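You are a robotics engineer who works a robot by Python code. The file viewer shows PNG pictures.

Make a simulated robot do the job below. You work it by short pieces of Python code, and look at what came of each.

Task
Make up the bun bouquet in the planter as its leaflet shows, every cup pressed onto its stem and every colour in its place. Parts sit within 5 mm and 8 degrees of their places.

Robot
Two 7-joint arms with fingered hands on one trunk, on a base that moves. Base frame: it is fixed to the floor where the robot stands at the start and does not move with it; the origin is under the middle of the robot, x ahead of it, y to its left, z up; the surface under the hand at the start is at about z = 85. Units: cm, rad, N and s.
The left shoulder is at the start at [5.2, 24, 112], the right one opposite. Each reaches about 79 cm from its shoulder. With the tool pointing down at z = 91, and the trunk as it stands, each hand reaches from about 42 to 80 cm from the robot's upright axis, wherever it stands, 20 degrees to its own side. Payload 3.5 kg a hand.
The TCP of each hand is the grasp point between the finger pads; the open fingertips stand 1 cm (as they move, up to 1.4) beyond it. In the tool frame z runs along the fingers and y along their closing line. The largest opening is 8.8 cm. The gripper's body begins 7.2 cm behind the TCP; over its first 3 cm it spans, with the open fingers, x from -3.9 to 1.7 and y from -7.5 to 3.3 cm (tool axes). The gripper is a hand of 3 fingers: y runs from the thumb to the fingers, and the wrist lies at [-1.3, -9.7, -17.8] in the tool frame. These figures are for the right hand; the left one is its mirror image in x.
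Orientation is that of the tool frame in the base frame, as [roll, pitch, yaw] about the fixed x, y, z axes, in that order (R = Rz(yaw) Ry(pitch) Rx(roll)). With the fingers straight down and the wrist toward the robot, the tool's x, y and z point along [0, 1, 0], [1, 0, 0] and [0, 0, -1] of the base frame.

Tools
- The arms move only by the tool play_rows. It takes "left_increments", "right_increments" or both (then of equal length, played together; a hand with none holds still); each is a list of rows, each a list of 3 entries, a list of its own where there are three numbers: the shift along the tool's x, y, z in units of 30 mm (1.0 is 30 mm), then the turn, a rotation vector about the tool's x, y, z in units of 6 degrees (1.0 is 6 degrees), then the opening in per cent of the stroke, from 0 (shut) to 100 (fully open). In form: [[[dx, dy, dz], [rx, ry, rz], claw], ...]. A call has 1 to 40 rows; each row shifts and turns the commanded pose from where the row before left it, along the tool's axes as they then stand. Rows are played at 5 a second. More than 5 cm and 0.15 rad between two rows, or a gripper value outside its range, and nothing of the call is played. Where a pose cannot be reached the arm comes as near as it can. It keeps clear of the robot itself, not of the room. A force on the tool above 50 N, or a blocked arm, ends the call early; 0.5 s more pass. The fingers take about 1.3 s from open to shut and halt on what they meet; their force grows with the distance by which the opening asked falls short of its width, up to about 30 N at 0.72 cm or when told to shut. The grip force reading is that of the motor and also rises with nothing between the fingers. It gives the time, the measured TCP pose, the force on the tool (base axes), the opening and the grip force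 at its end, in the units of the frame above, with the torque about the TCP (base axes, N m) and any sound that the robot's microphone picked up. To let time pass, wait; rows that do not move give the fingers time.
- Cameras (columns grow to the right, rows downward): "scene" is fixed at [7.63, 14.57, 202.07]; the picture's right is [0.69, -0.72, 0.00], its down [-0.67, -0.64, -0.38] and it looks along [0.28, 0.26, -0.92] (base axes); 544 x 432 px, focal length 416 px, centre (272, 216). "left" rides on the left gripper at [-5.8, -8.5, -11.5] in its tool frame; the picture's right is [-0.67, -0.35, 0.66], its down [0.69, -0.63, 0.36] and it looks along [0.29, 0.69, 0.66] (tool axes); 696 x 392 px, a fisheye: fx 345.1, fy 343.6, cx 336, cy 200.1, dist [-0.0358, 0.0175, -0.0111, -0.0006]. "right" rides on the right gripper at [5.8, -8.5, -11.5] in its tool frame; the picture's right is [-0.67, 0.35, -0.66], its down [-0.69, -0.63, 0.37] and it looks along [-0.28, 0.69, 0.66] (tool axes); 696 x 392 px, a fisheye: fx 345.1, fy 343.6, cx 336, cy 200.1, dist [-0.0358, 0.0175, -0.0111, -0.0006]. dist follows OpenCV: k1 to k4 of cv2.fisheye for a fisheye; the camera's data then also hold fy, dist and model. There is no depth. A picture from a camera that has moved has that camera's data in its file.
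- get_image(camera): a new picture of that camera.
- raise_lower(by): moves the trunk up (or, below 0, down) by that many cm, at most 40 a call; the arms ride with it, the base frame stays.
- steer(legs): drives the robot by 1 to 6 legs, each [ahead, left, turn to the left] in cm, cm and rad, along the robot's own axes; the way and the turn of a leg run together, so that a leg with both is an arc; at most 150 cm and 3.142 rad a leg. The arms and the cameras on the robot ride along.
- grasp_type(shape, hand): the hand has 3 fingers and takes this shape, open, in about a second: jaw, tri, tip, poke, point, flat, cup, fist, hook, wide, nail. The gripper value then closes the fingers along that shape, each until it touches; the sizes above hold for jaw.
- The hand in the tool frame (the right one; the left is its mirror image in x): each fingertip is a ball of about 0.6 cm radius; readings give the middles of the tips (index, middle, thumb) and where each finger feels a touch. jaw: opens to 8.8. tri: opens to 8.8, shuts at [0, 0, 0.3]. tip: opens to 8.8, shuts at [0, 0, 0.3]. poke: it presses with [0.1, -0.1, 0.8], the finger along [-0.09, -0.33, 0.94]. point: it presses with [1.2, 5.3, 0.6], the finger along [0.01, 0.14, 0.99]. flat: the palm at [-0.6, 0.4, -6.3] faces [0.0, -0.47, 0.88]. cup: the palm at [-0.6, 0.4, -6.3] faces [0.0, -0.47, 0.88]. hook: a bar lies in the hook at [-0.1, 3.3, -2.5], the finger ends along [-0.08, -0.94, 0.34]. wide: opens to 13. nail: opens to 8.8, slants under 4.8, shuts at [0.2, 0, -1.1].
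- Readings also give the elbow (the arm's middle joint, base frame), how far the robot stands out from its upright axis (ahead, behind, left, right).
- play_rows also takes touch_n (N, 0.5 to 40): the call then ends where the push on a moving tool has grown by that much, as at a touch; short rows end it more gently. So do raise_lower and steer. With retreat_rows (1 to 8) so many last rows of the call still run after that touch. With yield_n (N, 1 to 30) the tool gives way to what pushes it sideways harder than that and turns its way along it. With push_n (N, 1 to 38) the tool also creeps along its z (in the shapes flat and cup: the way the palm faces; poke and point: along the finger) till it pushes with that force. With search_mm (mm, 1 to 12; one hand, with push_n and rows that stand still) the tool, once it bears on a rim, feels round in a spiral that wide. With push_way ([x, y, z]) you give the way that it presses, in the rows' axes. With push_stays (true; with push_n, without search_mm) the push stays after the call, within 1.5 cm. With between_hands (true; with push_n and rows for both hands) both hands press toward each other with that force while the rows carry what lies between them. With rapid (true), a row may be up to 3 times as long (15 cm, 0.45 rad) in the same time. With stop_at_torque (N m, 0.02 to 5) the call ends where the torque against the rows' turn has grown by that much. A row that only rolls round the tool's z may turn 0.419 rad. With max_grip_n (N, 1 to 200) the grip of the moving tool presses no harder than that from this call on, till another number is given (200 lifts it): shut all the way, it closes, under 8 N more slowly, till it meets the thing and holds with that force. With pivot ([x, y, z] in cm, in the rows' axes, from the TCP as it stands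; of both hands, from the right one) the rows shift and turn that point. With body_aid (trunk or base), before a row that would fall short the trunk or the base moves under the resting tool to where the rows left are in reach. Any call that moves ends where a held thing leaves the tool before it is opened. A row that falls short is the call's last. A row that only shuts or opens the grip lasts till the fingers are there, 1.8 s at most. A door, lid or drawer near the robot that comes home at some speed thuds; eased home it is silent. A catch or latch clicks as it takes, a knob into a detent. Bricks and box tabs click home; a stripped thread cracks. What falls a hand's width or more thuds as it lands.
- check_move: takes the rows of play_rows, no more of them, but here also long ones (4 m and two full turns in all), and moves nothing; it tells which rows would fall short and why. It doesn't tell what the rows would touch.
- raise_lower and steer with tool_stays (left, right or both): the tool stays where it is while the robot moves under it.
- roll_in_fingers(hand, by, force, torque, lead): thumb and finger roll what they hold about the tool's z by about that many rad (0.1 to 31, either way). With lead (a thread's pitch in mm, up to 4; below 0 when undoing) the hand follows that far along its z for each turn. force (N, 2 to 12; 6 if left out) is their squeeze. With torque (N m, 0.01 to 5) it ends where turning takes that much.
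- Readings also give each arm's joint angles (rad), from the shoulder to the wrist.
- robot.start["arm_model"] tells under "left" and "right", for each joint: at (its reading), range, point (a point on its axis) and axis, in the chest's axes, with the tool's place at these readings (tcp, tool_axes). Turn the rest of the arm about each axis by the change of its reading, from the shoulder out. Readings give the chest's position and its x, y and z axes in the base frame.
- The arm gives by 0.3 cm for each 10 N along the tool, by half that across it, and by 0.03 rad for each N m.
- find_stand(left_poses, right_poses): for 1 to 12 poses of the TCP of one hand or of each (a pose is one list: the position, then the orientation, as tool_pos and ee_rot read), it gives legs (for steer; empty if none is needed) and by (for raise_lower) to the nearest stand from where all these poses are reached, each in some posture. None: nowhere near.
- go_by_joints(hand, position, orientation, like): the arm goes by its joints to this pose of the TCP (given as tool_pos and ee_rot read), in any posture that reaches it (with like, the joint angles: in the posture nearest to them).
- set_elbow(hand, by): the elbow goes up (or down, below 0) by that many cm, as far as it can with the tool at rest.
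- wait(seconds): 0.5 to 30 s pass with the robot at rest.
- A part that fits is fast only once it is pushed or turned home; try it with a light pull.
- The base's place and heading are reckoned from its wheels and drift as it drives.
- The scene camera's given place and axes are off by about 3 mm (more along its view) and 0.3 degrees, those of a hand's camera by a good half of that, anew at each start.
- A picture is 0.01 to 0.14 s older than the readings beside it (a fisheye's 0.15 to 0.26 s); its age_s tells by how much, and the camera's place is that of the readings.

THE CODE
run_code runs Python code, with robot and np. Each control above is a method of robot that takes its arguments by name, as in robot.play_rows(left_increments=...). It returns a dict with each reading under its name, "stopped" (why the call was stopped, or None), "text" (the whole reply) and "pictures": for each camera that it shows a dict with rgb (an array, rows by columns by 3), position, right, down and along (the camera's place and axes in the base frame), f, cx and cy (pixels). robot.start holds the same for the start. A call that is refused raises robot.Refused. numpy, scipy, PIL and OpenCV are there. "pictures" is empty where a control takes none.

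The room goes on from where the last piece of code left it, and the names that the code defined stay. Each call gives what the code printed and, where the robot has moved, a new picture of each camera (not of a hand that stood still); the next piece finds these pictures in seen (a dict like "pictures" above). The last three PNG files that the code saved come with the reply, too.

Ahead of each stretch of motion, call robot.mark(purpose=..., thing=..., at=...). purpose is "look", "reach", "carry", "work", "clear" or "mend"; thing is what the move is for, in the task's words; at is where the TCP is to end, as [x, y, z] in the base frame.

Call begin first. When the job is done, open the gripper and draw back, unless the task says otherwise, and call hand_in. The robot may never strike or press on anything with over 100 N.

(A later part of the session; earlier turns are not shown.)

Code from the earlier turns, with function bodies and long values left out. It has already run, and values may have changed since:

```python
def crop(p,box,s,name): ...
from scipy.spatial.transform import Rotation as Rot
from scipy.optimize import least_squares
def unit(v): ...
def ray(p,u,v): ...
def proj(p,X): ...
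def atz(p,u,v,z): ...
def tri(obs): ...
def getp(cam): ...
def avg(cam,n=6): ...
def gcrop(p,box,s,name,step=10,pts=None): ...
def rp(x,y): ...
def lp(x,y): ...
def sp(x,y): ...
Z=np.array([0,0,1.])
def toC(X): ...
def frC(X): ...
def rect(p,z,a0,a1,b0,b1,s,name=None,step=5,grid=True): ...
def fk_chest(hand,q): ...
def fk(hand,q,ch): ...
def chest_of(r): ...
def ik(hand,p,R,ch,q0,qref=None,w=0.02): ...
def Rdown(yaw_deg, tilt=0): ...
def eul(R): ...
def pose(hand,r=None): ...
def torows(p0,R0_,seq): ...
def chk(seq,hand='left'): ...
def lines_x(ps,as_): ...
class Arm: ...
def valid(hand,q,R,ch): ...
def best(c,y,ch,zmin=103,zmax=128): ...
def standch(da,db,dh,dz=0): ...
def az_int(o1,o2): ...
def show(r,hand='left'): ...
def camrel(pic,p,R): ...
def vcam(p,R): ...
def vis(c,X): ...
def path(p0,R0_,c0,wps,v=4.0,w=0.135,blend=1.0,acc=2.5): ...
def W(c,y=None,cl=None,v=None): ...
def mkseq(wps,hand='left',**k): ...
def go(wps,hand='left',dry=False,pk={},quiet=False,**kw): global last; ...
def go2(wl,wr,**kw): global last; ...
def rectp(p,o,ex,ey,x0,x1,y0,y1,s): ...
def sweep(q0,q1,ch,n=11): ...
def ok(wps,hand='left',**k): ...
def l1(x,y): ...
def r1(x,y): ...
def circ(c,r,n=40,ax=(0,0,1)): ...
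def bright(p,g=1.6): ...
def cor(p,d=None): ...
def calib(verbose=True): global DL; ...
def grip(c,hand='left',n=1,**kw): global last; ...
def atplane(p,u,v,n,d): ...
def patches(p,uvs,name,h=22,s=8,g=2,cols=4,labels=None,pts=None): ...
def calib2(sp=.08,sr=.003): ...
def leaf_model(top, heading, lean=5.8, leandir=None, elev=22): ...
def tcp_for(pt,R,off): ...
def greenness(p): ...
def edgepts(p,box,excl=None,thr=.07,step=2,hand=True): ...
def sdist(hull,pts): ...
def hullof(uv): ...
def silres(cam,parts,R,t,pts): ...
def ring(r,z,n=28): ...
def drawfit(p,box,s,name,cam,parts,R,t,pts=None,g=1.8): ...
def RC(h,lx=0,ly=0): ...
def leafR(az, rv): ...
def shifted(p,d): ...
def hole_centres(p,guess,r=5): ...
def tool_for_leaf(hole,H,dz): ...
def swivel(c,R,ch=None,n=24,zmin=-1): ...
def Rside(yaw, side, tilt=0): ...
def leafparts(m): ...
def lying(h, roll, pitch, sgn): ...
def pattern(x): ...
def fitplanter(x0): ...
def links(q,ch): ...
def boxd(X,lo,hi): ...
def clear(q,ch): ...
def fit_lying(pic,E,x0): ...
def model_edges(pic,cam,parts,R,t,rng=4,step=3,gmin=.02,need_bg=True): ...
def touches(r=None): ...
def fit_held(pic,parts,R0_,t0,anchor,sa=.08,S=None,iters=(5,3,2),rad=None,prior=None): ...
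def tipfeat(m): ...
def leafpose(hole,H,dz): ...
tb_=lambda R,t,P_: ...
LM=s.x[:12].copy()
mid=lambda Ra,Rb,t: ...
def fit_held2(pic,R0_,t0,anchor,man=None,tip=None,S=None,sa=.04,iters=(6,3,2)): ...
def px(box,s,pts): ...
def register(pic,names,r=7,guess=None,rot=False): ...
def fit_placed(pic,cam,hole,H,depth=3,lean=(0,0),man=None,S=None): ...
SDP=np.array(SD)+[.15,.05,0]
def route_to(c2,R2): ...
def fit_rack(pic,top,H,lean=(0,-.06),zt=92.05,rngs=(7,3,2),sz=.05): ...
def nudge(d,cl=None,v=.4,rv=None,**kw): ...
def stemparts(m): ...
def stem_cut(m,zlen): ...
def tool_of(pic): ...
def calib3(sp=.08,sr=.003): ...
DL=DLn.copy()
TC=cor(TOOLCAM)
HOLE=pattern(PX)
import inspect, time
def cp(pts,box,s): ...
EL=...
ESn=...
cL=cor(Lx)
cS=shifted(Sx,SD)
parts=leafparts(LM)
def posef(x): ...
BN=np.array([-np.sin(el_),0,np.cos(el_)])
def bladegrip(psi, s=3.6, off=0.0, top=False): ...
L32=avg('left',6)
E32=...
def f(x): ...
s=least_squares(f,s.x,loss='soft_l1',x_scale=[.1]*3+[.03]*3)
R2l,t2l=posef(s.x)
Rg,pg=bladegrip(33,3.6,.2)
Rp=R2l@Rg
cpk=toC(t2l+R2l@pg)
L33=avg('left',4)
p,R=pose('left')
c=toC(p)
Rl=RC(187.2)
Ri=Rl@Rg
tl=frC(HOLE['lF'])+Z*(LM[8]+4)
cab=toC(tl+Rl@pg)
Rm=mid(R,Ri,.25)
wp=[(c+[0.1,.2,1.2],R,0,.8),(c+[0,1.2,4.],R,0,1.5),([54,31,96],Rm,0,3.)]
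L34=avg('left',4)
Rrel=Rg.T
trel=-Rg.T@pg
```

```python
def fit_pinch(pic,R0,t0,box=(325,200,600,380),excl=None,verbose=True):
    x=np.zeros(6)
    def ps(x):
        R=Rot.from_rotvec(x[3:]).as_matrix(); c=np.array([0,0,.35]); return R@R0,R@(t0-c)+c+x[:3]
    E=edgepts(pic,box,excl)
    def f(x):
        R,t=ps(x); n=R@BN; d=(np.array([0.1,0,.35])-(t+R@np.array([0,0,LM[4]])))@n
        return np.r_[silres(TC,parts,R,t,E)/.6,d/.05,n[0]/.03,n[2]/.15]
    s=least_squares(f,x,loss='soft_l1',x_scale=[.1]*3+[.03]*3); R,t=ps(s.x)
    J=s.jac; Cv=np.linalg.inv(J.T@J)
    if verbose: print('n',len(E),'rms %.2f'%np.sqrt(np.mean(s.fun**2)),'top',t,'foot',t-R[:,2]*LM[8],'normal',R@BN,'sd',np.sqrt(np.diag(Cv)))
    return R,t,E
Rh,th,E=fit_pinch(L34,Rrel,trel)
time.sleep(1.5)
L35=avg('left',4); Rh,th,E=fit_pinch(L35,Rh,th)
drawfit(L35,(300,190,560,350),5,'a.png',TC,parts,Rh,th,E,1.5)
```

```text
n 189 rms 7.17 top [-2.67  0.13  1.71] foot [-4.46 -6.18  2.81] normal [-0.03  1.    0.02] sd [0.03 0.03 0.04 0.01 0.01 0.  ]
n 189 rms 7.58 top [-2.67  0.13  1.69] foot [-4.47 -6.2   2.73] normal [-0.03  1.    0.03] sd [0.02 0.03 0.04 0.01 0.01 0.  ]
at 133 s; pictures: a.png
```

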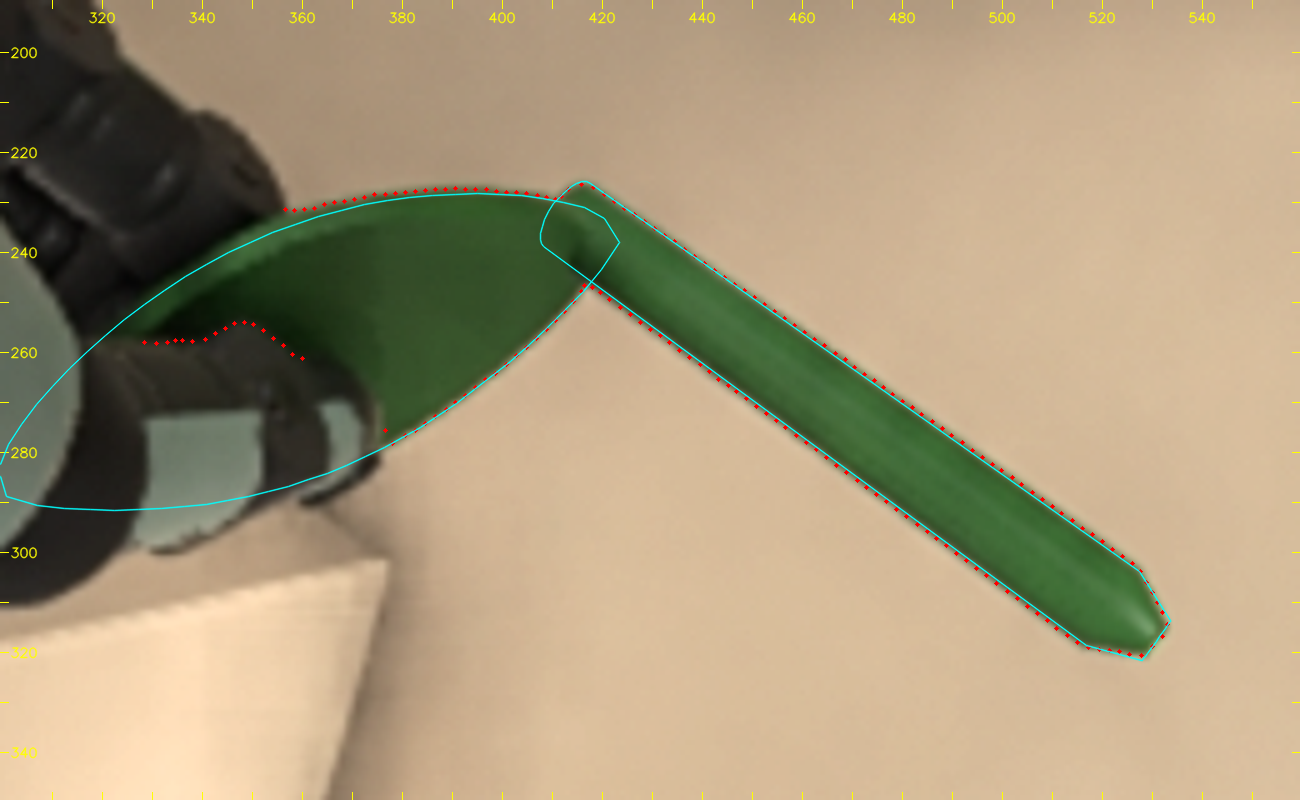

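```python
exT=lambda u,v:(u<379 and v>245)
Rh,th,E=fit_pinch(L34,Rh,th,excl=exT); Rh,th,E=fit_pinch(L35,Rh,th,excl=exT)
def tool_for(Rl,tl,Rh,th):
    Rt=Rl@Rh.T; return toC(tl-Rt@th),Rt
Rl=RC(187.2); cab,Ri=tool_for(Rl,frC(HOLE['lF'])+Z*(LM[8]+3.5),Rh,th); print(cab,[toC(Ri[:,i]) for i in range(3)])
p,R=pose('left')
wp=[([47,47,105.5],mid(R,Ri,.6),0,3.5),(cab+[1.5,-4,3],mid(R,Ri,.97),0,3.5),(cab,Ri,0,2)]
p_,R_,seq=mkseq(wp)
for a_,b_,_ in seq[::2]: print(toC(a_),toC(a_+b_@(th-Rh[:,2]*6.65)))
print(go(wp,dry=True))
```

```text
n 170 rms 0.61 top [-2.67  0.1   1.59] foot [-4.51 -6.27  2.24] normal [-0.03  1.    0.08] sd [0.02 0.02 0.03 0.01 0.01 0.  ]
n 170 rms 0.62 top [-2.67  0.09  1.58] foot [-4.51 -6.27  2.2 ] normal [-0.03  1.    0.08] sd [0.02 0.02 0.03 0.01 0.02 0.  ]
[ 38.99  68.39 103.91] [array([-0.88,  0.38,  0.28]), array([ 0.29, -0.02,  0.96]), array([ 0.37,  0.92, -0.09])]
[53.86 31.68 96.16] [46.43 31.06 93.17]
[52.16 35.47 98.47] [45.64 34.33 93.93]
[ 50.43  39.34 100.83] [45.2  37.89 94.91]
[ 48.7   43.2  103.18] [45.04 41.7  96.19]
[ 46.92  47.26 105.38] [45.01 45.97 97.68]
[ 44.65  53.27 106.01] [44.42 52.38 98.03]
[ 42.34  59.45 106.51] [43.75 59.13 98.61]
[ 40.29  64.92 106.43] [42.96 65.2  98.87]
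[ 39.21  67.81 104.34] [42.13 68.22 96.87]
18 rows: left hand would fall short: row 5, 6, 7 (row 5: joint 1, 4 at its end (1 is at the shoulder); short by 1.2 cm and 0.07 rad; another posture of the arm reaches the last pose; with body_aid the robot looks for a place from which the rows are in reach)
None
at 133 s; pictures: scene
```

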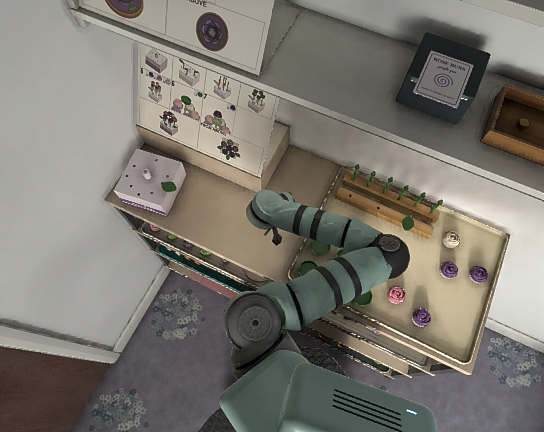

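```python
for via,t_ in (([51,49,103.5],.55),([50,51,104.5],.6),([51,48,102],.6),([53,50,104],.6),([49,48,102],.7)):
    wp=[(via,mid(R,Ri,t_),0,3.5),(cab+[3,-4,3],mid(R,Ri,.97),0,3.5),(cab,Ri,0,2)]
    p_,R_,seq=mkseq(wp); ft=np.array([toC(a_+b_@(th-Rh[:,2]*6.65)) for a_,b_,_ in seq])
    print(via,t_,ok(wp),'foot over leaf 1',ft[(ft[:,1]>55)&(ft[:,1]<65)][:,2].min())
```

```text
[51, 49, 103.5] 0.55 (True, 17) foot over leaf 1 97.41497120092521
[50, 51, 104.5] 0.6 (True, 17) foot over leaf 1 97.71246841209508
[51, 48, 102] 0.6 (True, 18) foot over leaf 1 96.87198491291863
[53, 50, 104] 0.6 (True, 18) foot over leaf 1 97.69754335891088
[49, 48, 102] 0.7 (True, 19) foot over leaf 1 96.79424590589927
at 133 s; pictures: scene
```

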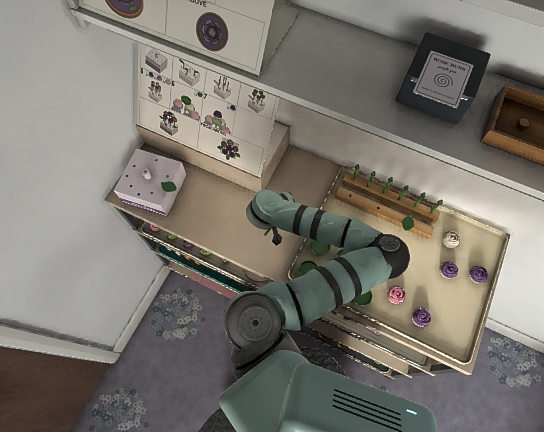

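```python
wp=[([50.5,51,106.3],mid(R,Ri,.62),0,3.5),(cab+[2,-3.5,3.6],mid(R,Ri,.97),0,3.5),(cab,Ri,0,2)]
p_,R_,seq=mkseq(wp); ft=np.array([toC(a_+b_@(th-Rh[:,2]*6.65)) for a_,b_,_ in seq]); print(ft[(ft[:,1]>55)&(ft[:,1]<65)][:,2].min())
go(wp)
L36=avg('left',6); S15=avg('scene',12)
Rh,th,E=fit_pinch(L36,Rh,th,excl=exT) if False else (Rh,th,E)
drawfit(L36,(300,130,696,392),3.5,'a.png',TC,parts,Rh,th,proj(cor(L36),frC(np.array(list(HOLE.values())))),1.3)
pt_,Rt_=pose('left')
drawfit(S15,(100,150,190,240),11,'b.png',shifted(S15,SDP),parts,Rt_@Rh,pt_+Rt_@th,proj(shifted(S15,SDP),frC(np.array(list(HOLE.values())))),1.3)
```

```text
98.85250680784073
t 137.2 stopped: None | C [ 38.8   68.4  103.81] yaw -2.8 z [ 0.37  0.92 -0.1 ] F [ 0.28  0.23 -0.3 ] T [ 0.03 -0.01  0.03] open 0.01 grip 5.5
   q [ 0.71  0.53  2.56  1.78  1.8  -1.44 -1.78] elbow [ 40.94  27.43 100.54] tips [[-0.48, 0.51, 0.38], [0.86, 0.61, 0.36], [-0.09, -0.47, 0.27]]
   > left_touch: [[-0.56, 0.18, 0.24], [0.9, 0.24, 0.34], [-0.04, -0.07, 0.29]]
   > left joints allow a turn about the tool's z of: [6.109, -5.061]
at 137 s; pictures: scene, left, a.png, b.png
```

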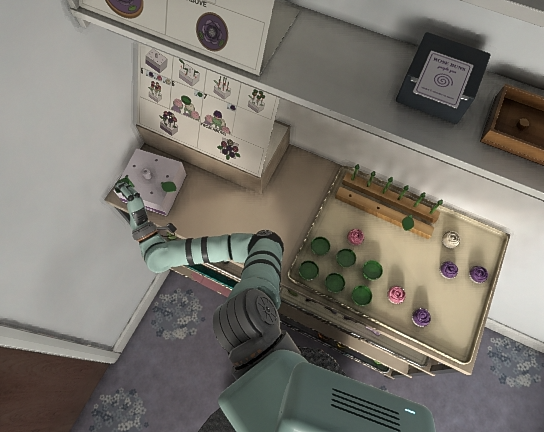

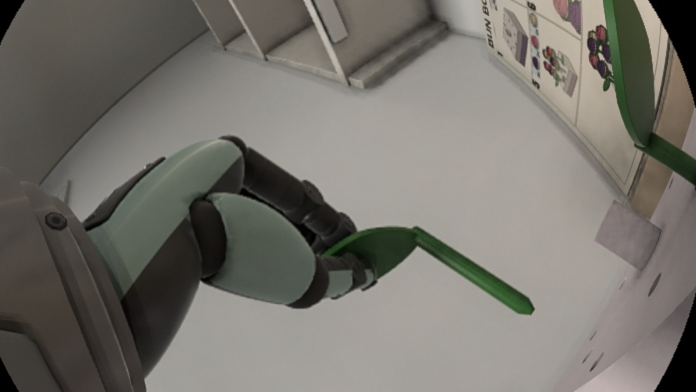

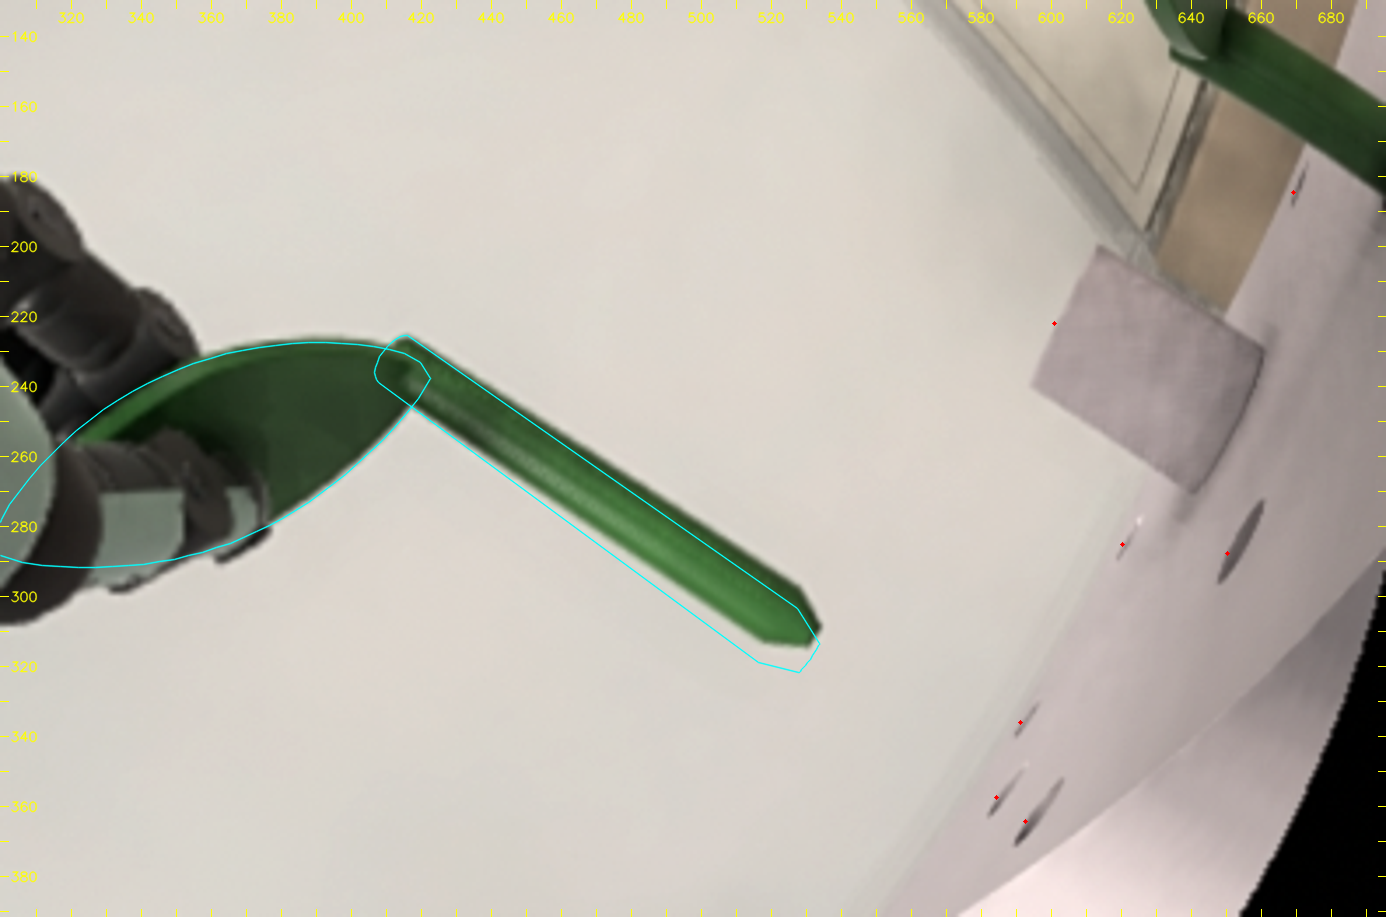

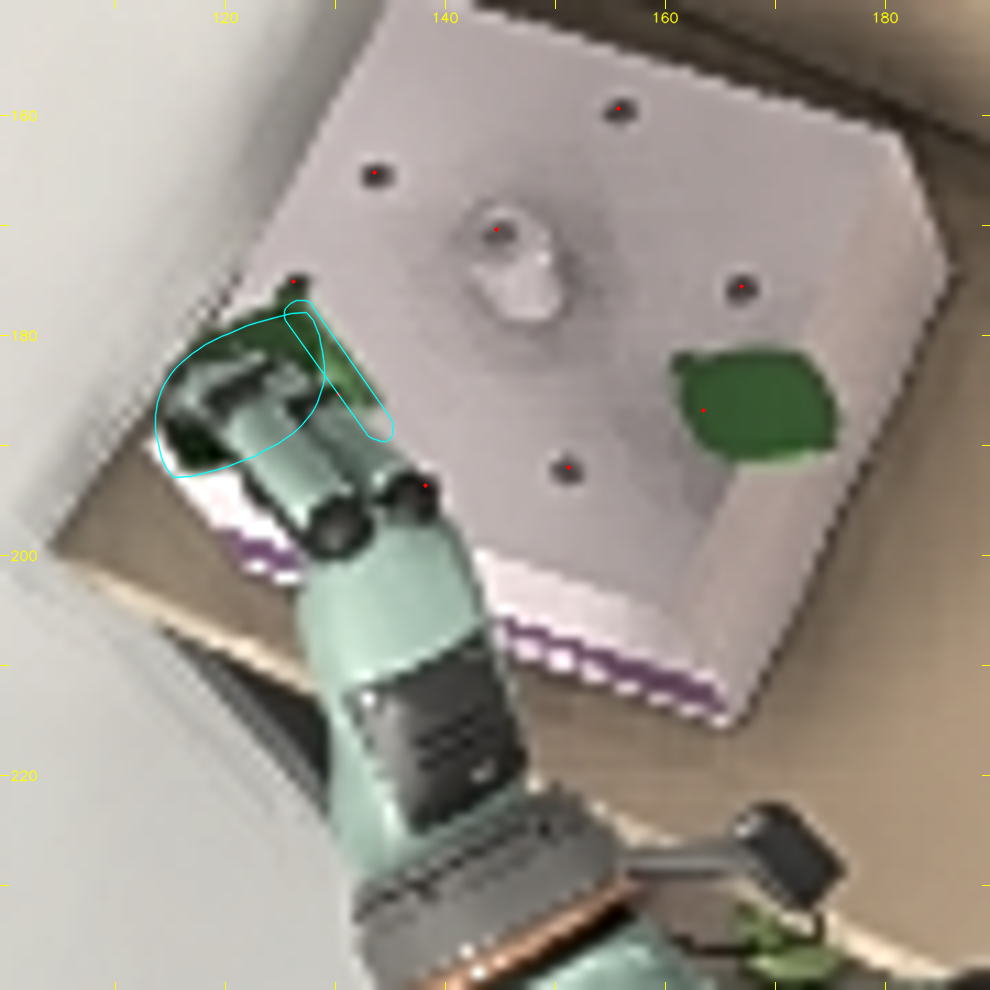

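```python
def edgepts2(p,box,excl=None,thr=.07,step=2):
    return edgepts(p,box,excl,thr,step)
exT=lambda u,v:(u<379 and v>243)
Rh,th,E=fit_pinch(L36,Rh,th,box=(325,200,580,380),excl=exT)
L37=avg('left',6); Rh,th,E=fit_pinch(L37,Rh,th,box=(325,200,580,380),excl=exT)
drawfit(L37,(300,190,560,350),5,'a.png',TC,parts,Rh,th,E,1.2)
S15=avg('scene',20)
pt_,Rt_=tool_of(L37); print(toC(pt_),toC(pt_+Rt_@th),toC(pt_+Rt_@(th-Rh[:,2]*6.65)))
drawfit(S15,(108,168,148,202),26,'b.png',shifted(S15,SDP),parts,Rt_@Rh,pt_+Rt_@th,proj(shifted(S15,SDP),frC(np.array(list(HOLE.values())))),1.5)
gcrop(bright(S15,1.5),(108,168,148,202),26,'c.png',step=5)
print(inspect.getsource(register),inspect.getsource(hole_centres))
```

```text
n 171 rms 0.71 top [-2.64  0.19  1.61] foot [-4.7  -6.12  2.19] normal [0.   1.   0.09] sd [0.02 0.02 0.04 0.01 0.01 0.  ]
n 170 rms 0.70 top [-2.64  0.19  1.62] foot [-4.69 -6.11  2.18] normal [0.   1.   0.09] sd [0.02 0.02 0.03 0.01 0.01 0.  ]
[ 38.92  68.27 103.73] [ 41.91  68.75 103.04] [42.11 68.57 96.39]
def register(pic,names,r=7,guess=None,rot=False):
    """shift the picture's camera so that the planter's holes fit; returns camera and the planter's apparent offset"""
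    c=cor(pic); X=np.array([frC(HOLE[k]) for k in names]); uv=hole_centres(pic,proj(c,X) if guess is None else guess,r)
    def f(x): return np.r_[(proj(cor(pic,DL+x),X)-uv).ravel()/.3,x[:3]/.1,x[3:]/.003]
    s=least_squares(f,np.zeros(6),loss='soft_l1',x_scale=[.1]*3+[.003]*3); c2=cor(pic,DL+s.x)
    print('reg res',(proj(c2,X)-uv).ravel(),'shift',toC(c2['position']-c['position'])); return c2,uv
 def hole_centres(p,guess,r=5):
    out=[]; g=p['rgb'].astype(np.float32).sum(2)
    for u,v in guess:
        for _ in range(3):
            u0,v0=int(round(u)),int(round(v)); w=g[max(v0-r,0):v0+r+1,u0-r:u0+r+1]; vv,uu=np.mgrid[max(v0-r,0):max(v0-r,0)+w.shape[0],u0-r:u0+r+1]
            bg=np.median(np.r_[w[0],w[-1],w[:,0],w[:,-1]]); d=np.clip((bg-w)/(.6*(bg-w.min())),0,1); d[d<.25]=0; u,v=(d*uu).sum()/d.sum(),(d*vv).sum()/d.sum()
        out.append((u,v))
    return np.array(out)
at 137 s; pictures: a.png, b.png, c.png
```

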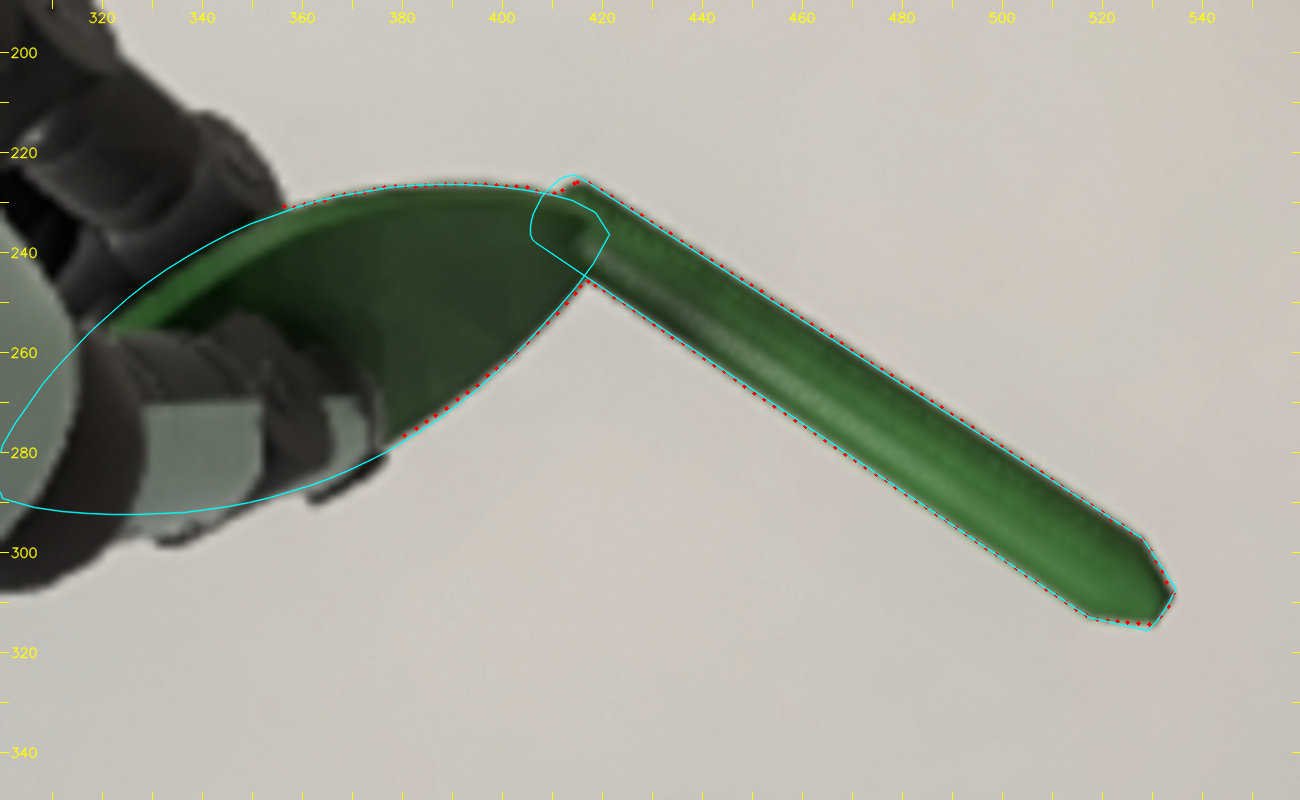

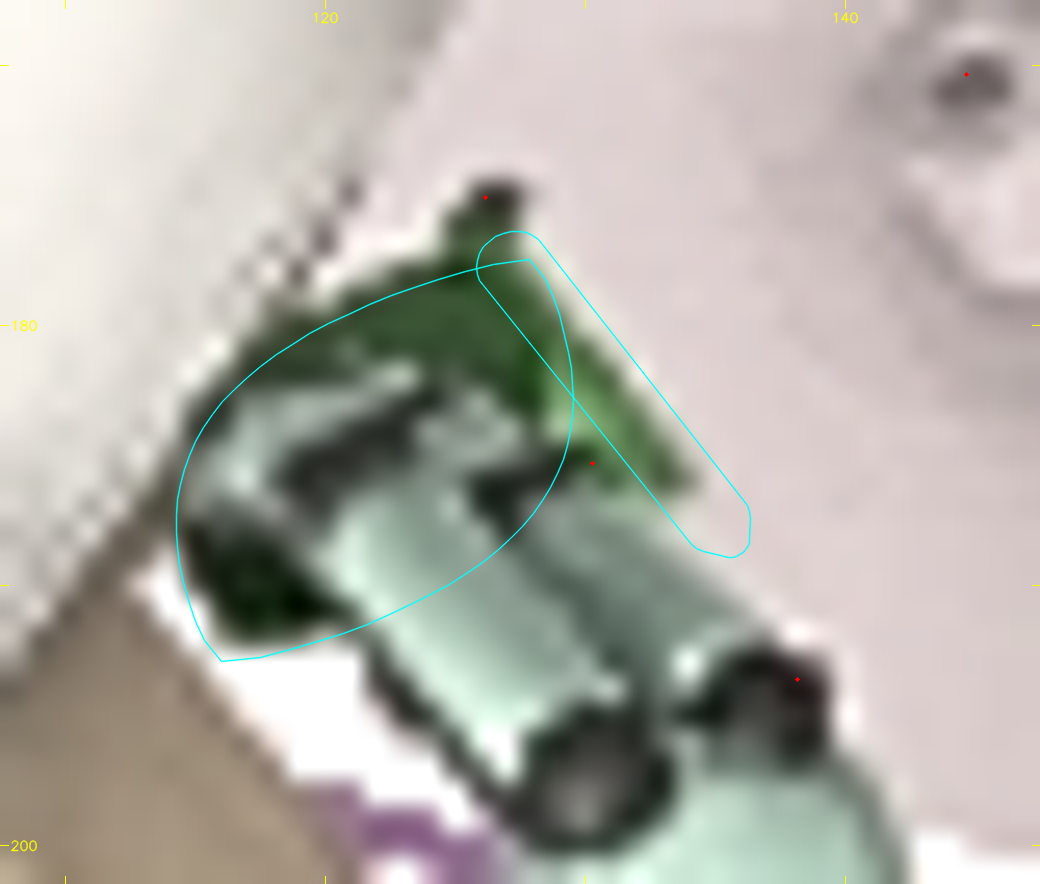

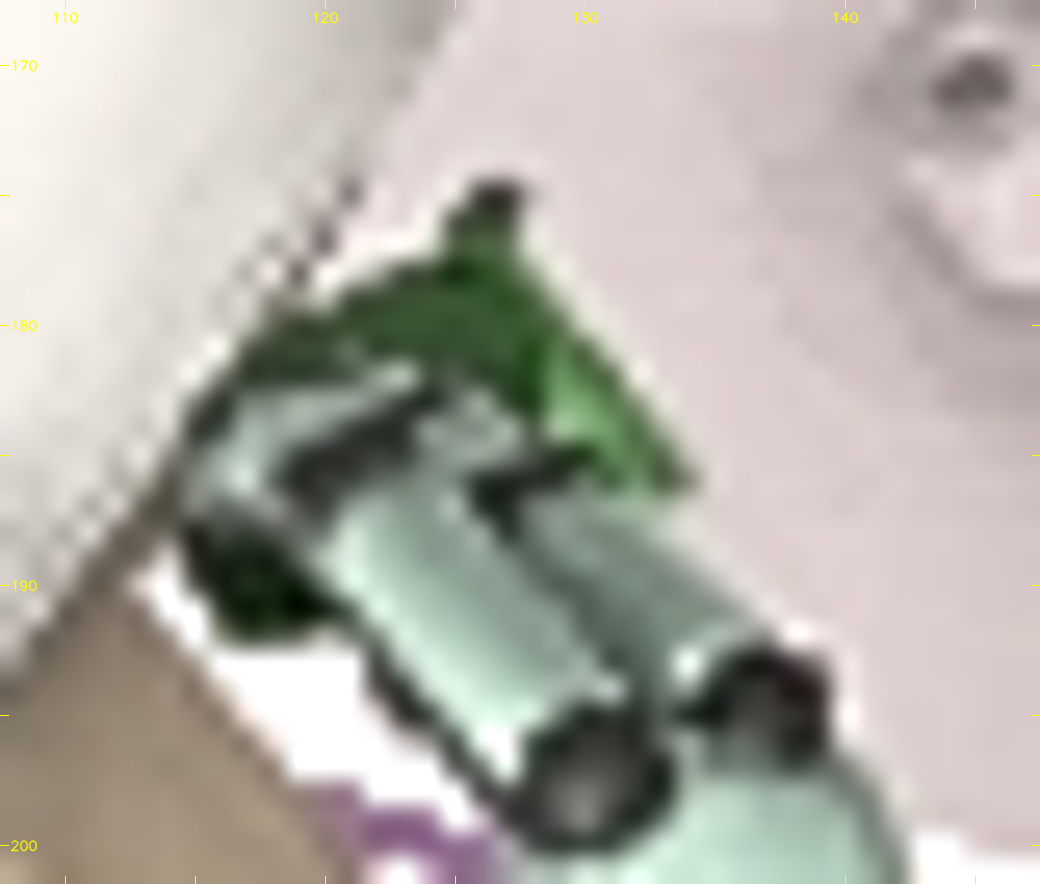

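```python
L37=avg('left',10)
for k,v in HOLE.items(): print(k,proj(cor(L37),frC(v)))
gcrop(bright(L37,1.3),(570,170,696,392),5,'a.png')
def regscene(S,names,r=3):
    c=shifted(S,SDP); X=np.array([frC(HOLE[k]) for k in names]); uv=hole_centres(S,proj(c,X),r)
    s=least_squares(lambda x:(proj(shifted(S,np.array(SDP)+[x[0],x[1],0]),X)-uv).ravel(),[0,0]); print('scene shift',s.x,'res',s.fun)
    return shifted(S,np.array(SDP)+[s.x[0],s.x[1],0])
cS=regscene(S15,['B','BR','FR','BL','C'])
```

```text
B [669.1  184.63]
BR [696.47 141.01]
FR [650.33 287.74]
FL [584.3  357.37]
BL [620.24 285.11]
lR [696.88 180.67]
lF [592.48 364.28]
lL [591.21 335.8 ]
C [600.92 221.88]
scene shift [0.02 0.1 ] res [ 0.03 -0.11  0.17 -0.18  0.18  0.27 -0.17 -0.14 -0.22  0.13]
at 137 s; pictures: a.png
```

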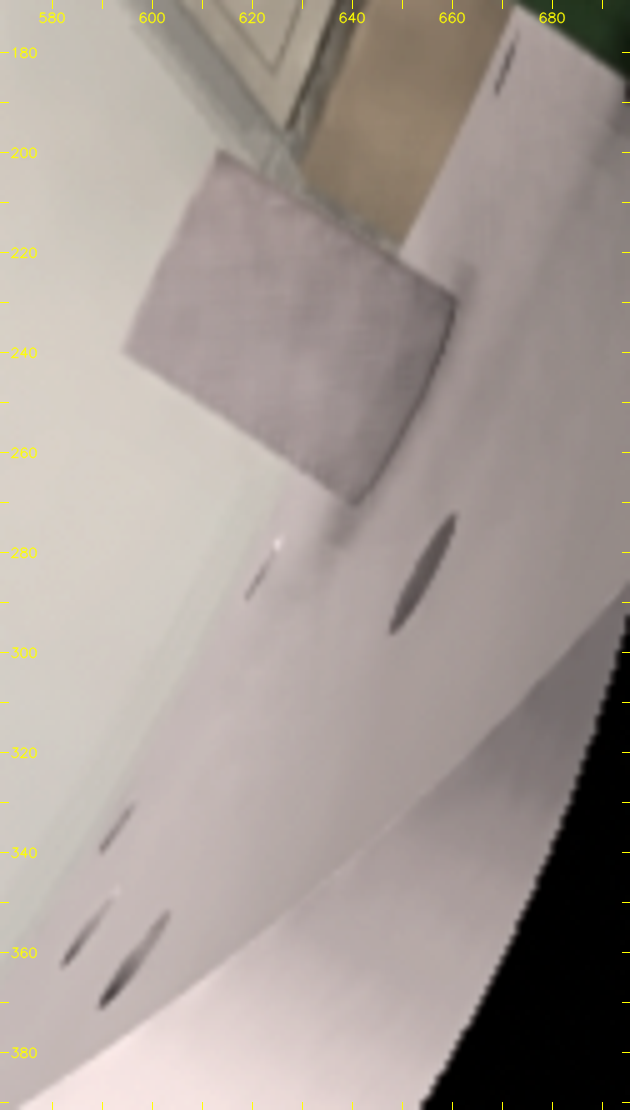

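```python
def regpts(pic,X,uv,sp=.15,sr=.004,sig=.5):
    c=cor(pic)
    def f(x): return np.r_[(proj(cor(pic,DL+x),X)-uv).ravel()/sig,x[:3]/sp,x[3:]/sr]
    s=least_squares(f,np.zeros(6),loss='soft_l1',x_scale=[.1]*3+[.003]*3); c2=cor(pic,DL+s.x)
    print('reg res',(proj(c2,X)-uv).ravel(),'shift',toC(c2['position']-c['position']),'rot',np.degrees(s.x[3:])); return c2
uv=cp([(506.5,65.5),(423,574),(262,571.5),(117.5,828.5),(90,929),(135,960),(170,250.5),(407.5,402)],(570,170),5)
X=frC(np.array([HOLE[k] for k in ['B','FR','BL','lL','FL','lF','C']]+[[48.24,69.62,92.95]]))
cH=regpts(L37,X,uv)
def camframe(c): return np.array(c['position']),np.stack([c['right'],c['down'],c['along']],1)
def tool_from_cam(c):
    o,M=camframe(c); o0,M0=camframe(TC); R=M@M0.T; return o-R@o0,R
pt_,Rt_=tool_from_cam(cH); print('tool (planter frame)',toC(pt_))
Rw,tw=Rt_@Rh,pt_+Rt_@th; print('top',toC(tw),'foot',toC(tw-Rw[:,2]*6.65))
Esc=cp([(445,245),(452,212),(400,272),(330,302),(265,330),(540,275),(600,345),(660,425),(693,470),(680,495),(230,632),(280,643),(340,625),(188,560)],(108,168),26)
E=edgepts(L37,(325,200,580,380),exT)
for ws in (.3,.12):
    def ps(x): return Rot.from_rotvec(x[3:]).as_matrix()@Rw,tw+x[:3]
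    def f(x):
        R,t=ps(x); return np.r_[silres(cH,parts,R,t,E)/1.,silres(cS,parts,R,t,Esc)/ws]
    s=least_squares(f,np.zeros(6),loss='soft_l1',x_scale=[.1]*3+[.03]*3); R_,t_=ps(s.x)
    print('top',toC(t_),'foot',toC(t_-R_[:,2]*6.65),'rms hand %.2f scene %.2f'%(np.sqrt(np.mean(silres(cH,parts,R_,t_,E)**2)),np.sqrt(np.mean(silres(cS,parts,R_,t_,Esc)**2))),'normal in tool',Rt_.T@R_@BN,'top in tool',Rt_.T@(t_-pt_))
drawfit(S15,(108,168,148,202),26,'b.png',cS,parts,R_,t_,Esc,1.5)
drawfit(L37,(300,190,560,350),5,'a.png',cH,parts,R_,t_,E,1.2)
```

```text
reg res [-0.05  0.19  0.11 -0.15  0.36 -0.31  0.57 -0.97 -0.24  0.2  -0.17  0.28 -0.08  0.   -0.26  0.24] shift [-0.15  0.1   0.07] rot [ 0.05  0.03 -0.05]
tool (planter frame) [ 38.78  68.36 103.8 ]
top [ 41.77  68.84 103.11] foot [41.98 68.66 96.46]
top [ 41.86  69.06 103.18] foot [42.09 69.   96.54] rms hand 0.48 scene 0.53 normal in tool [0.   1.   0.09] top in tool [-2.61  0.29  1.85]
top [ 41.91  69.19 103.21] foot [42.23 69.38 96.57] rms hand 0.59 scene 0.33 normal in tool [0.01 1.   0.06] top in tool [-2.6   0.33  1.98]
at 137 s; pictures: b.png, a.png
```

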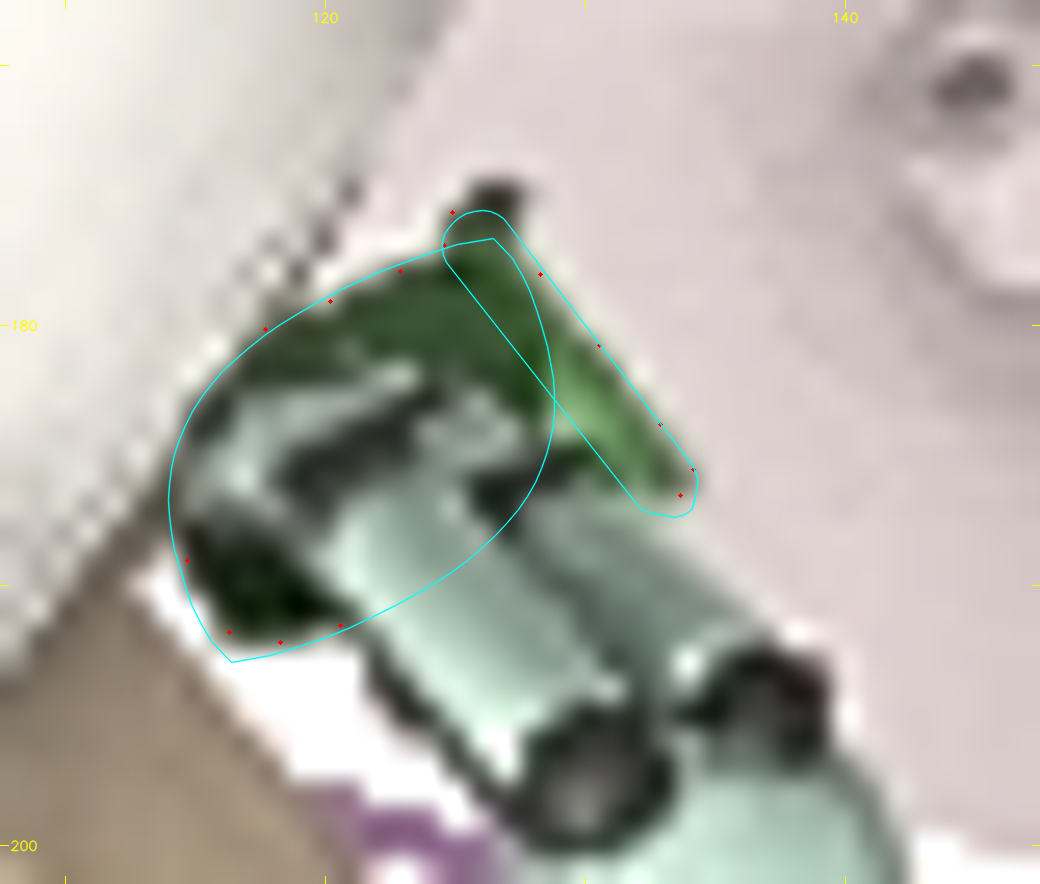

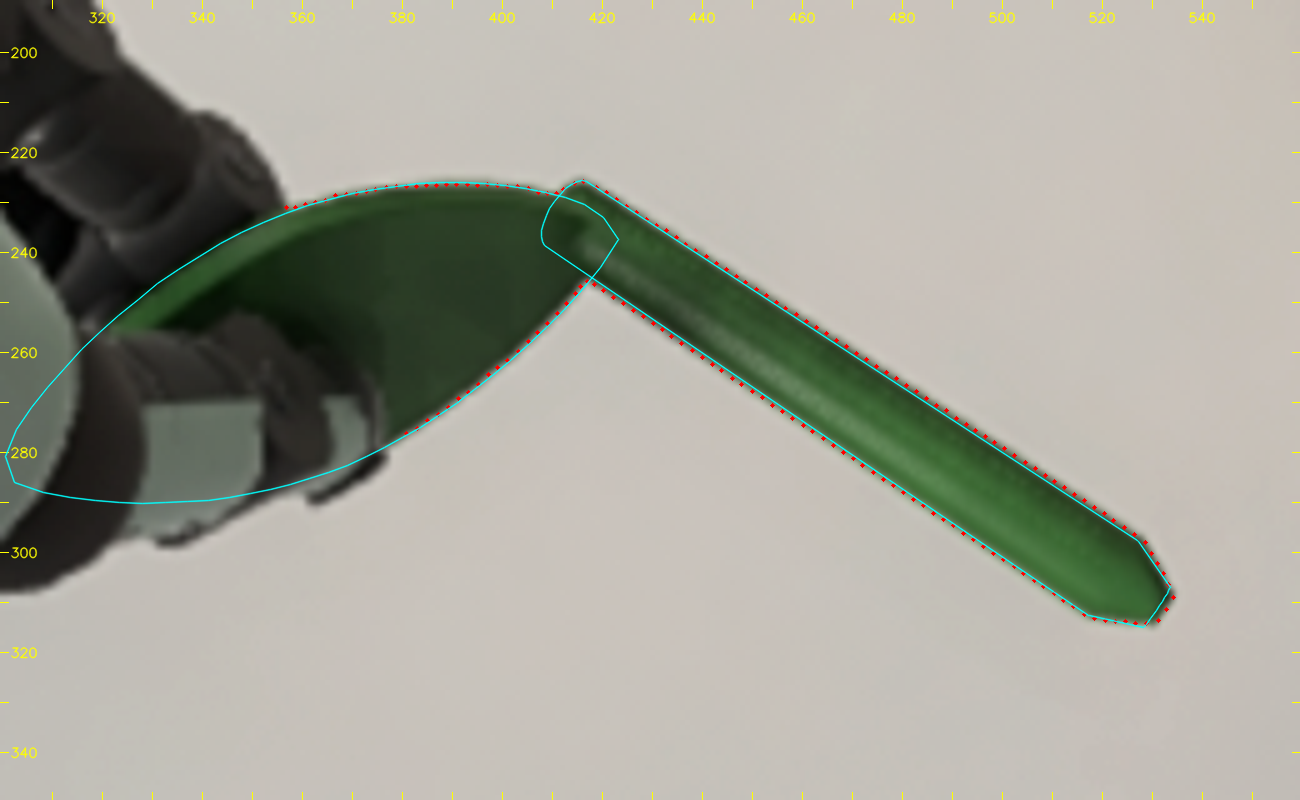

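```python
Rh,th=Rt_.T@R_,Rt_.T@(t_-pt_)
p,R=pose('left'); off=pt_-p; print('planter-frame minus reading',toC(off))
c2,R2_=tool_for(RC(170),frC(HOLE['lF'])+Z*(LM[8]+1.1),Rh,th); print(c2)
go([(c2,R2_,0,1.)])
L38=avg('left',10); S16=avg('scene',20); cS=regscene(S16,['B','BR','FR','BL','C'])
pt_,Rt_=tool_of(L38); print(toC(pt_),toC(pt_+Rt_@th),toC(pt_+Rt_@(th-Rh[:,2]*6.65)))
drawfit(S16,(108,168,148,202),26,'b.png',cS,parts,Rt_@Rh,pt_+Rt_@th,proj(cS,frC(np.array(list(HOLE.values())))),1.3)
gcrop(bright(S16,1.3),(108,168,148,202),26,'c.png',step=5)
drawfit(L38,(300,100,696,392),3.3,'a.png',TC,parts,Rh,th,proj(cor(L38),frC(np.array(list(HOLE.values())))),1.3)
```

```text
planter-frame minus reading [-0.01 -0.04 -0.01]
[ 38.79  69.23 101.46]
t 138.7 stopped: None | C [ 38.69  69.27 101.36] yaw -20.0 z [ 0.68  0.72 -0.14] F [-0.85 -0.36 -0.1 ] T [0.02 0.02 0.01] open 0.01 grip 6.2
   q [ 0.25  0.33  2.28  1.57  2.08 -1.38 -1.58] elbow [27.83 30.04 94.06] tips [[-0.58, 0.46, 0.28], [0.86, 0.61, 0.36], [-0.07, -0.54, 0.29]]
   > left_touch: [[-0.56, 0.2, 0.27], [0.9, 0.21, 0.34], [-0.14, -0.1, 0.27]]
   > left joints allow a turn about the tool's z of: [6.109, -5.061]
scene shift [0.   0.08] res [ 0.06 -0.22  0.12 -0.25  0.28 -0.36 -0.16 -0.21 -0.3   1.01]
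[ 38.66  69.37 101.25] [ 41.84  68.99 100.49] [41.84 69.03 93.84]
at 139 s; pictures: scene, left, b.png, c.png, a.png
```

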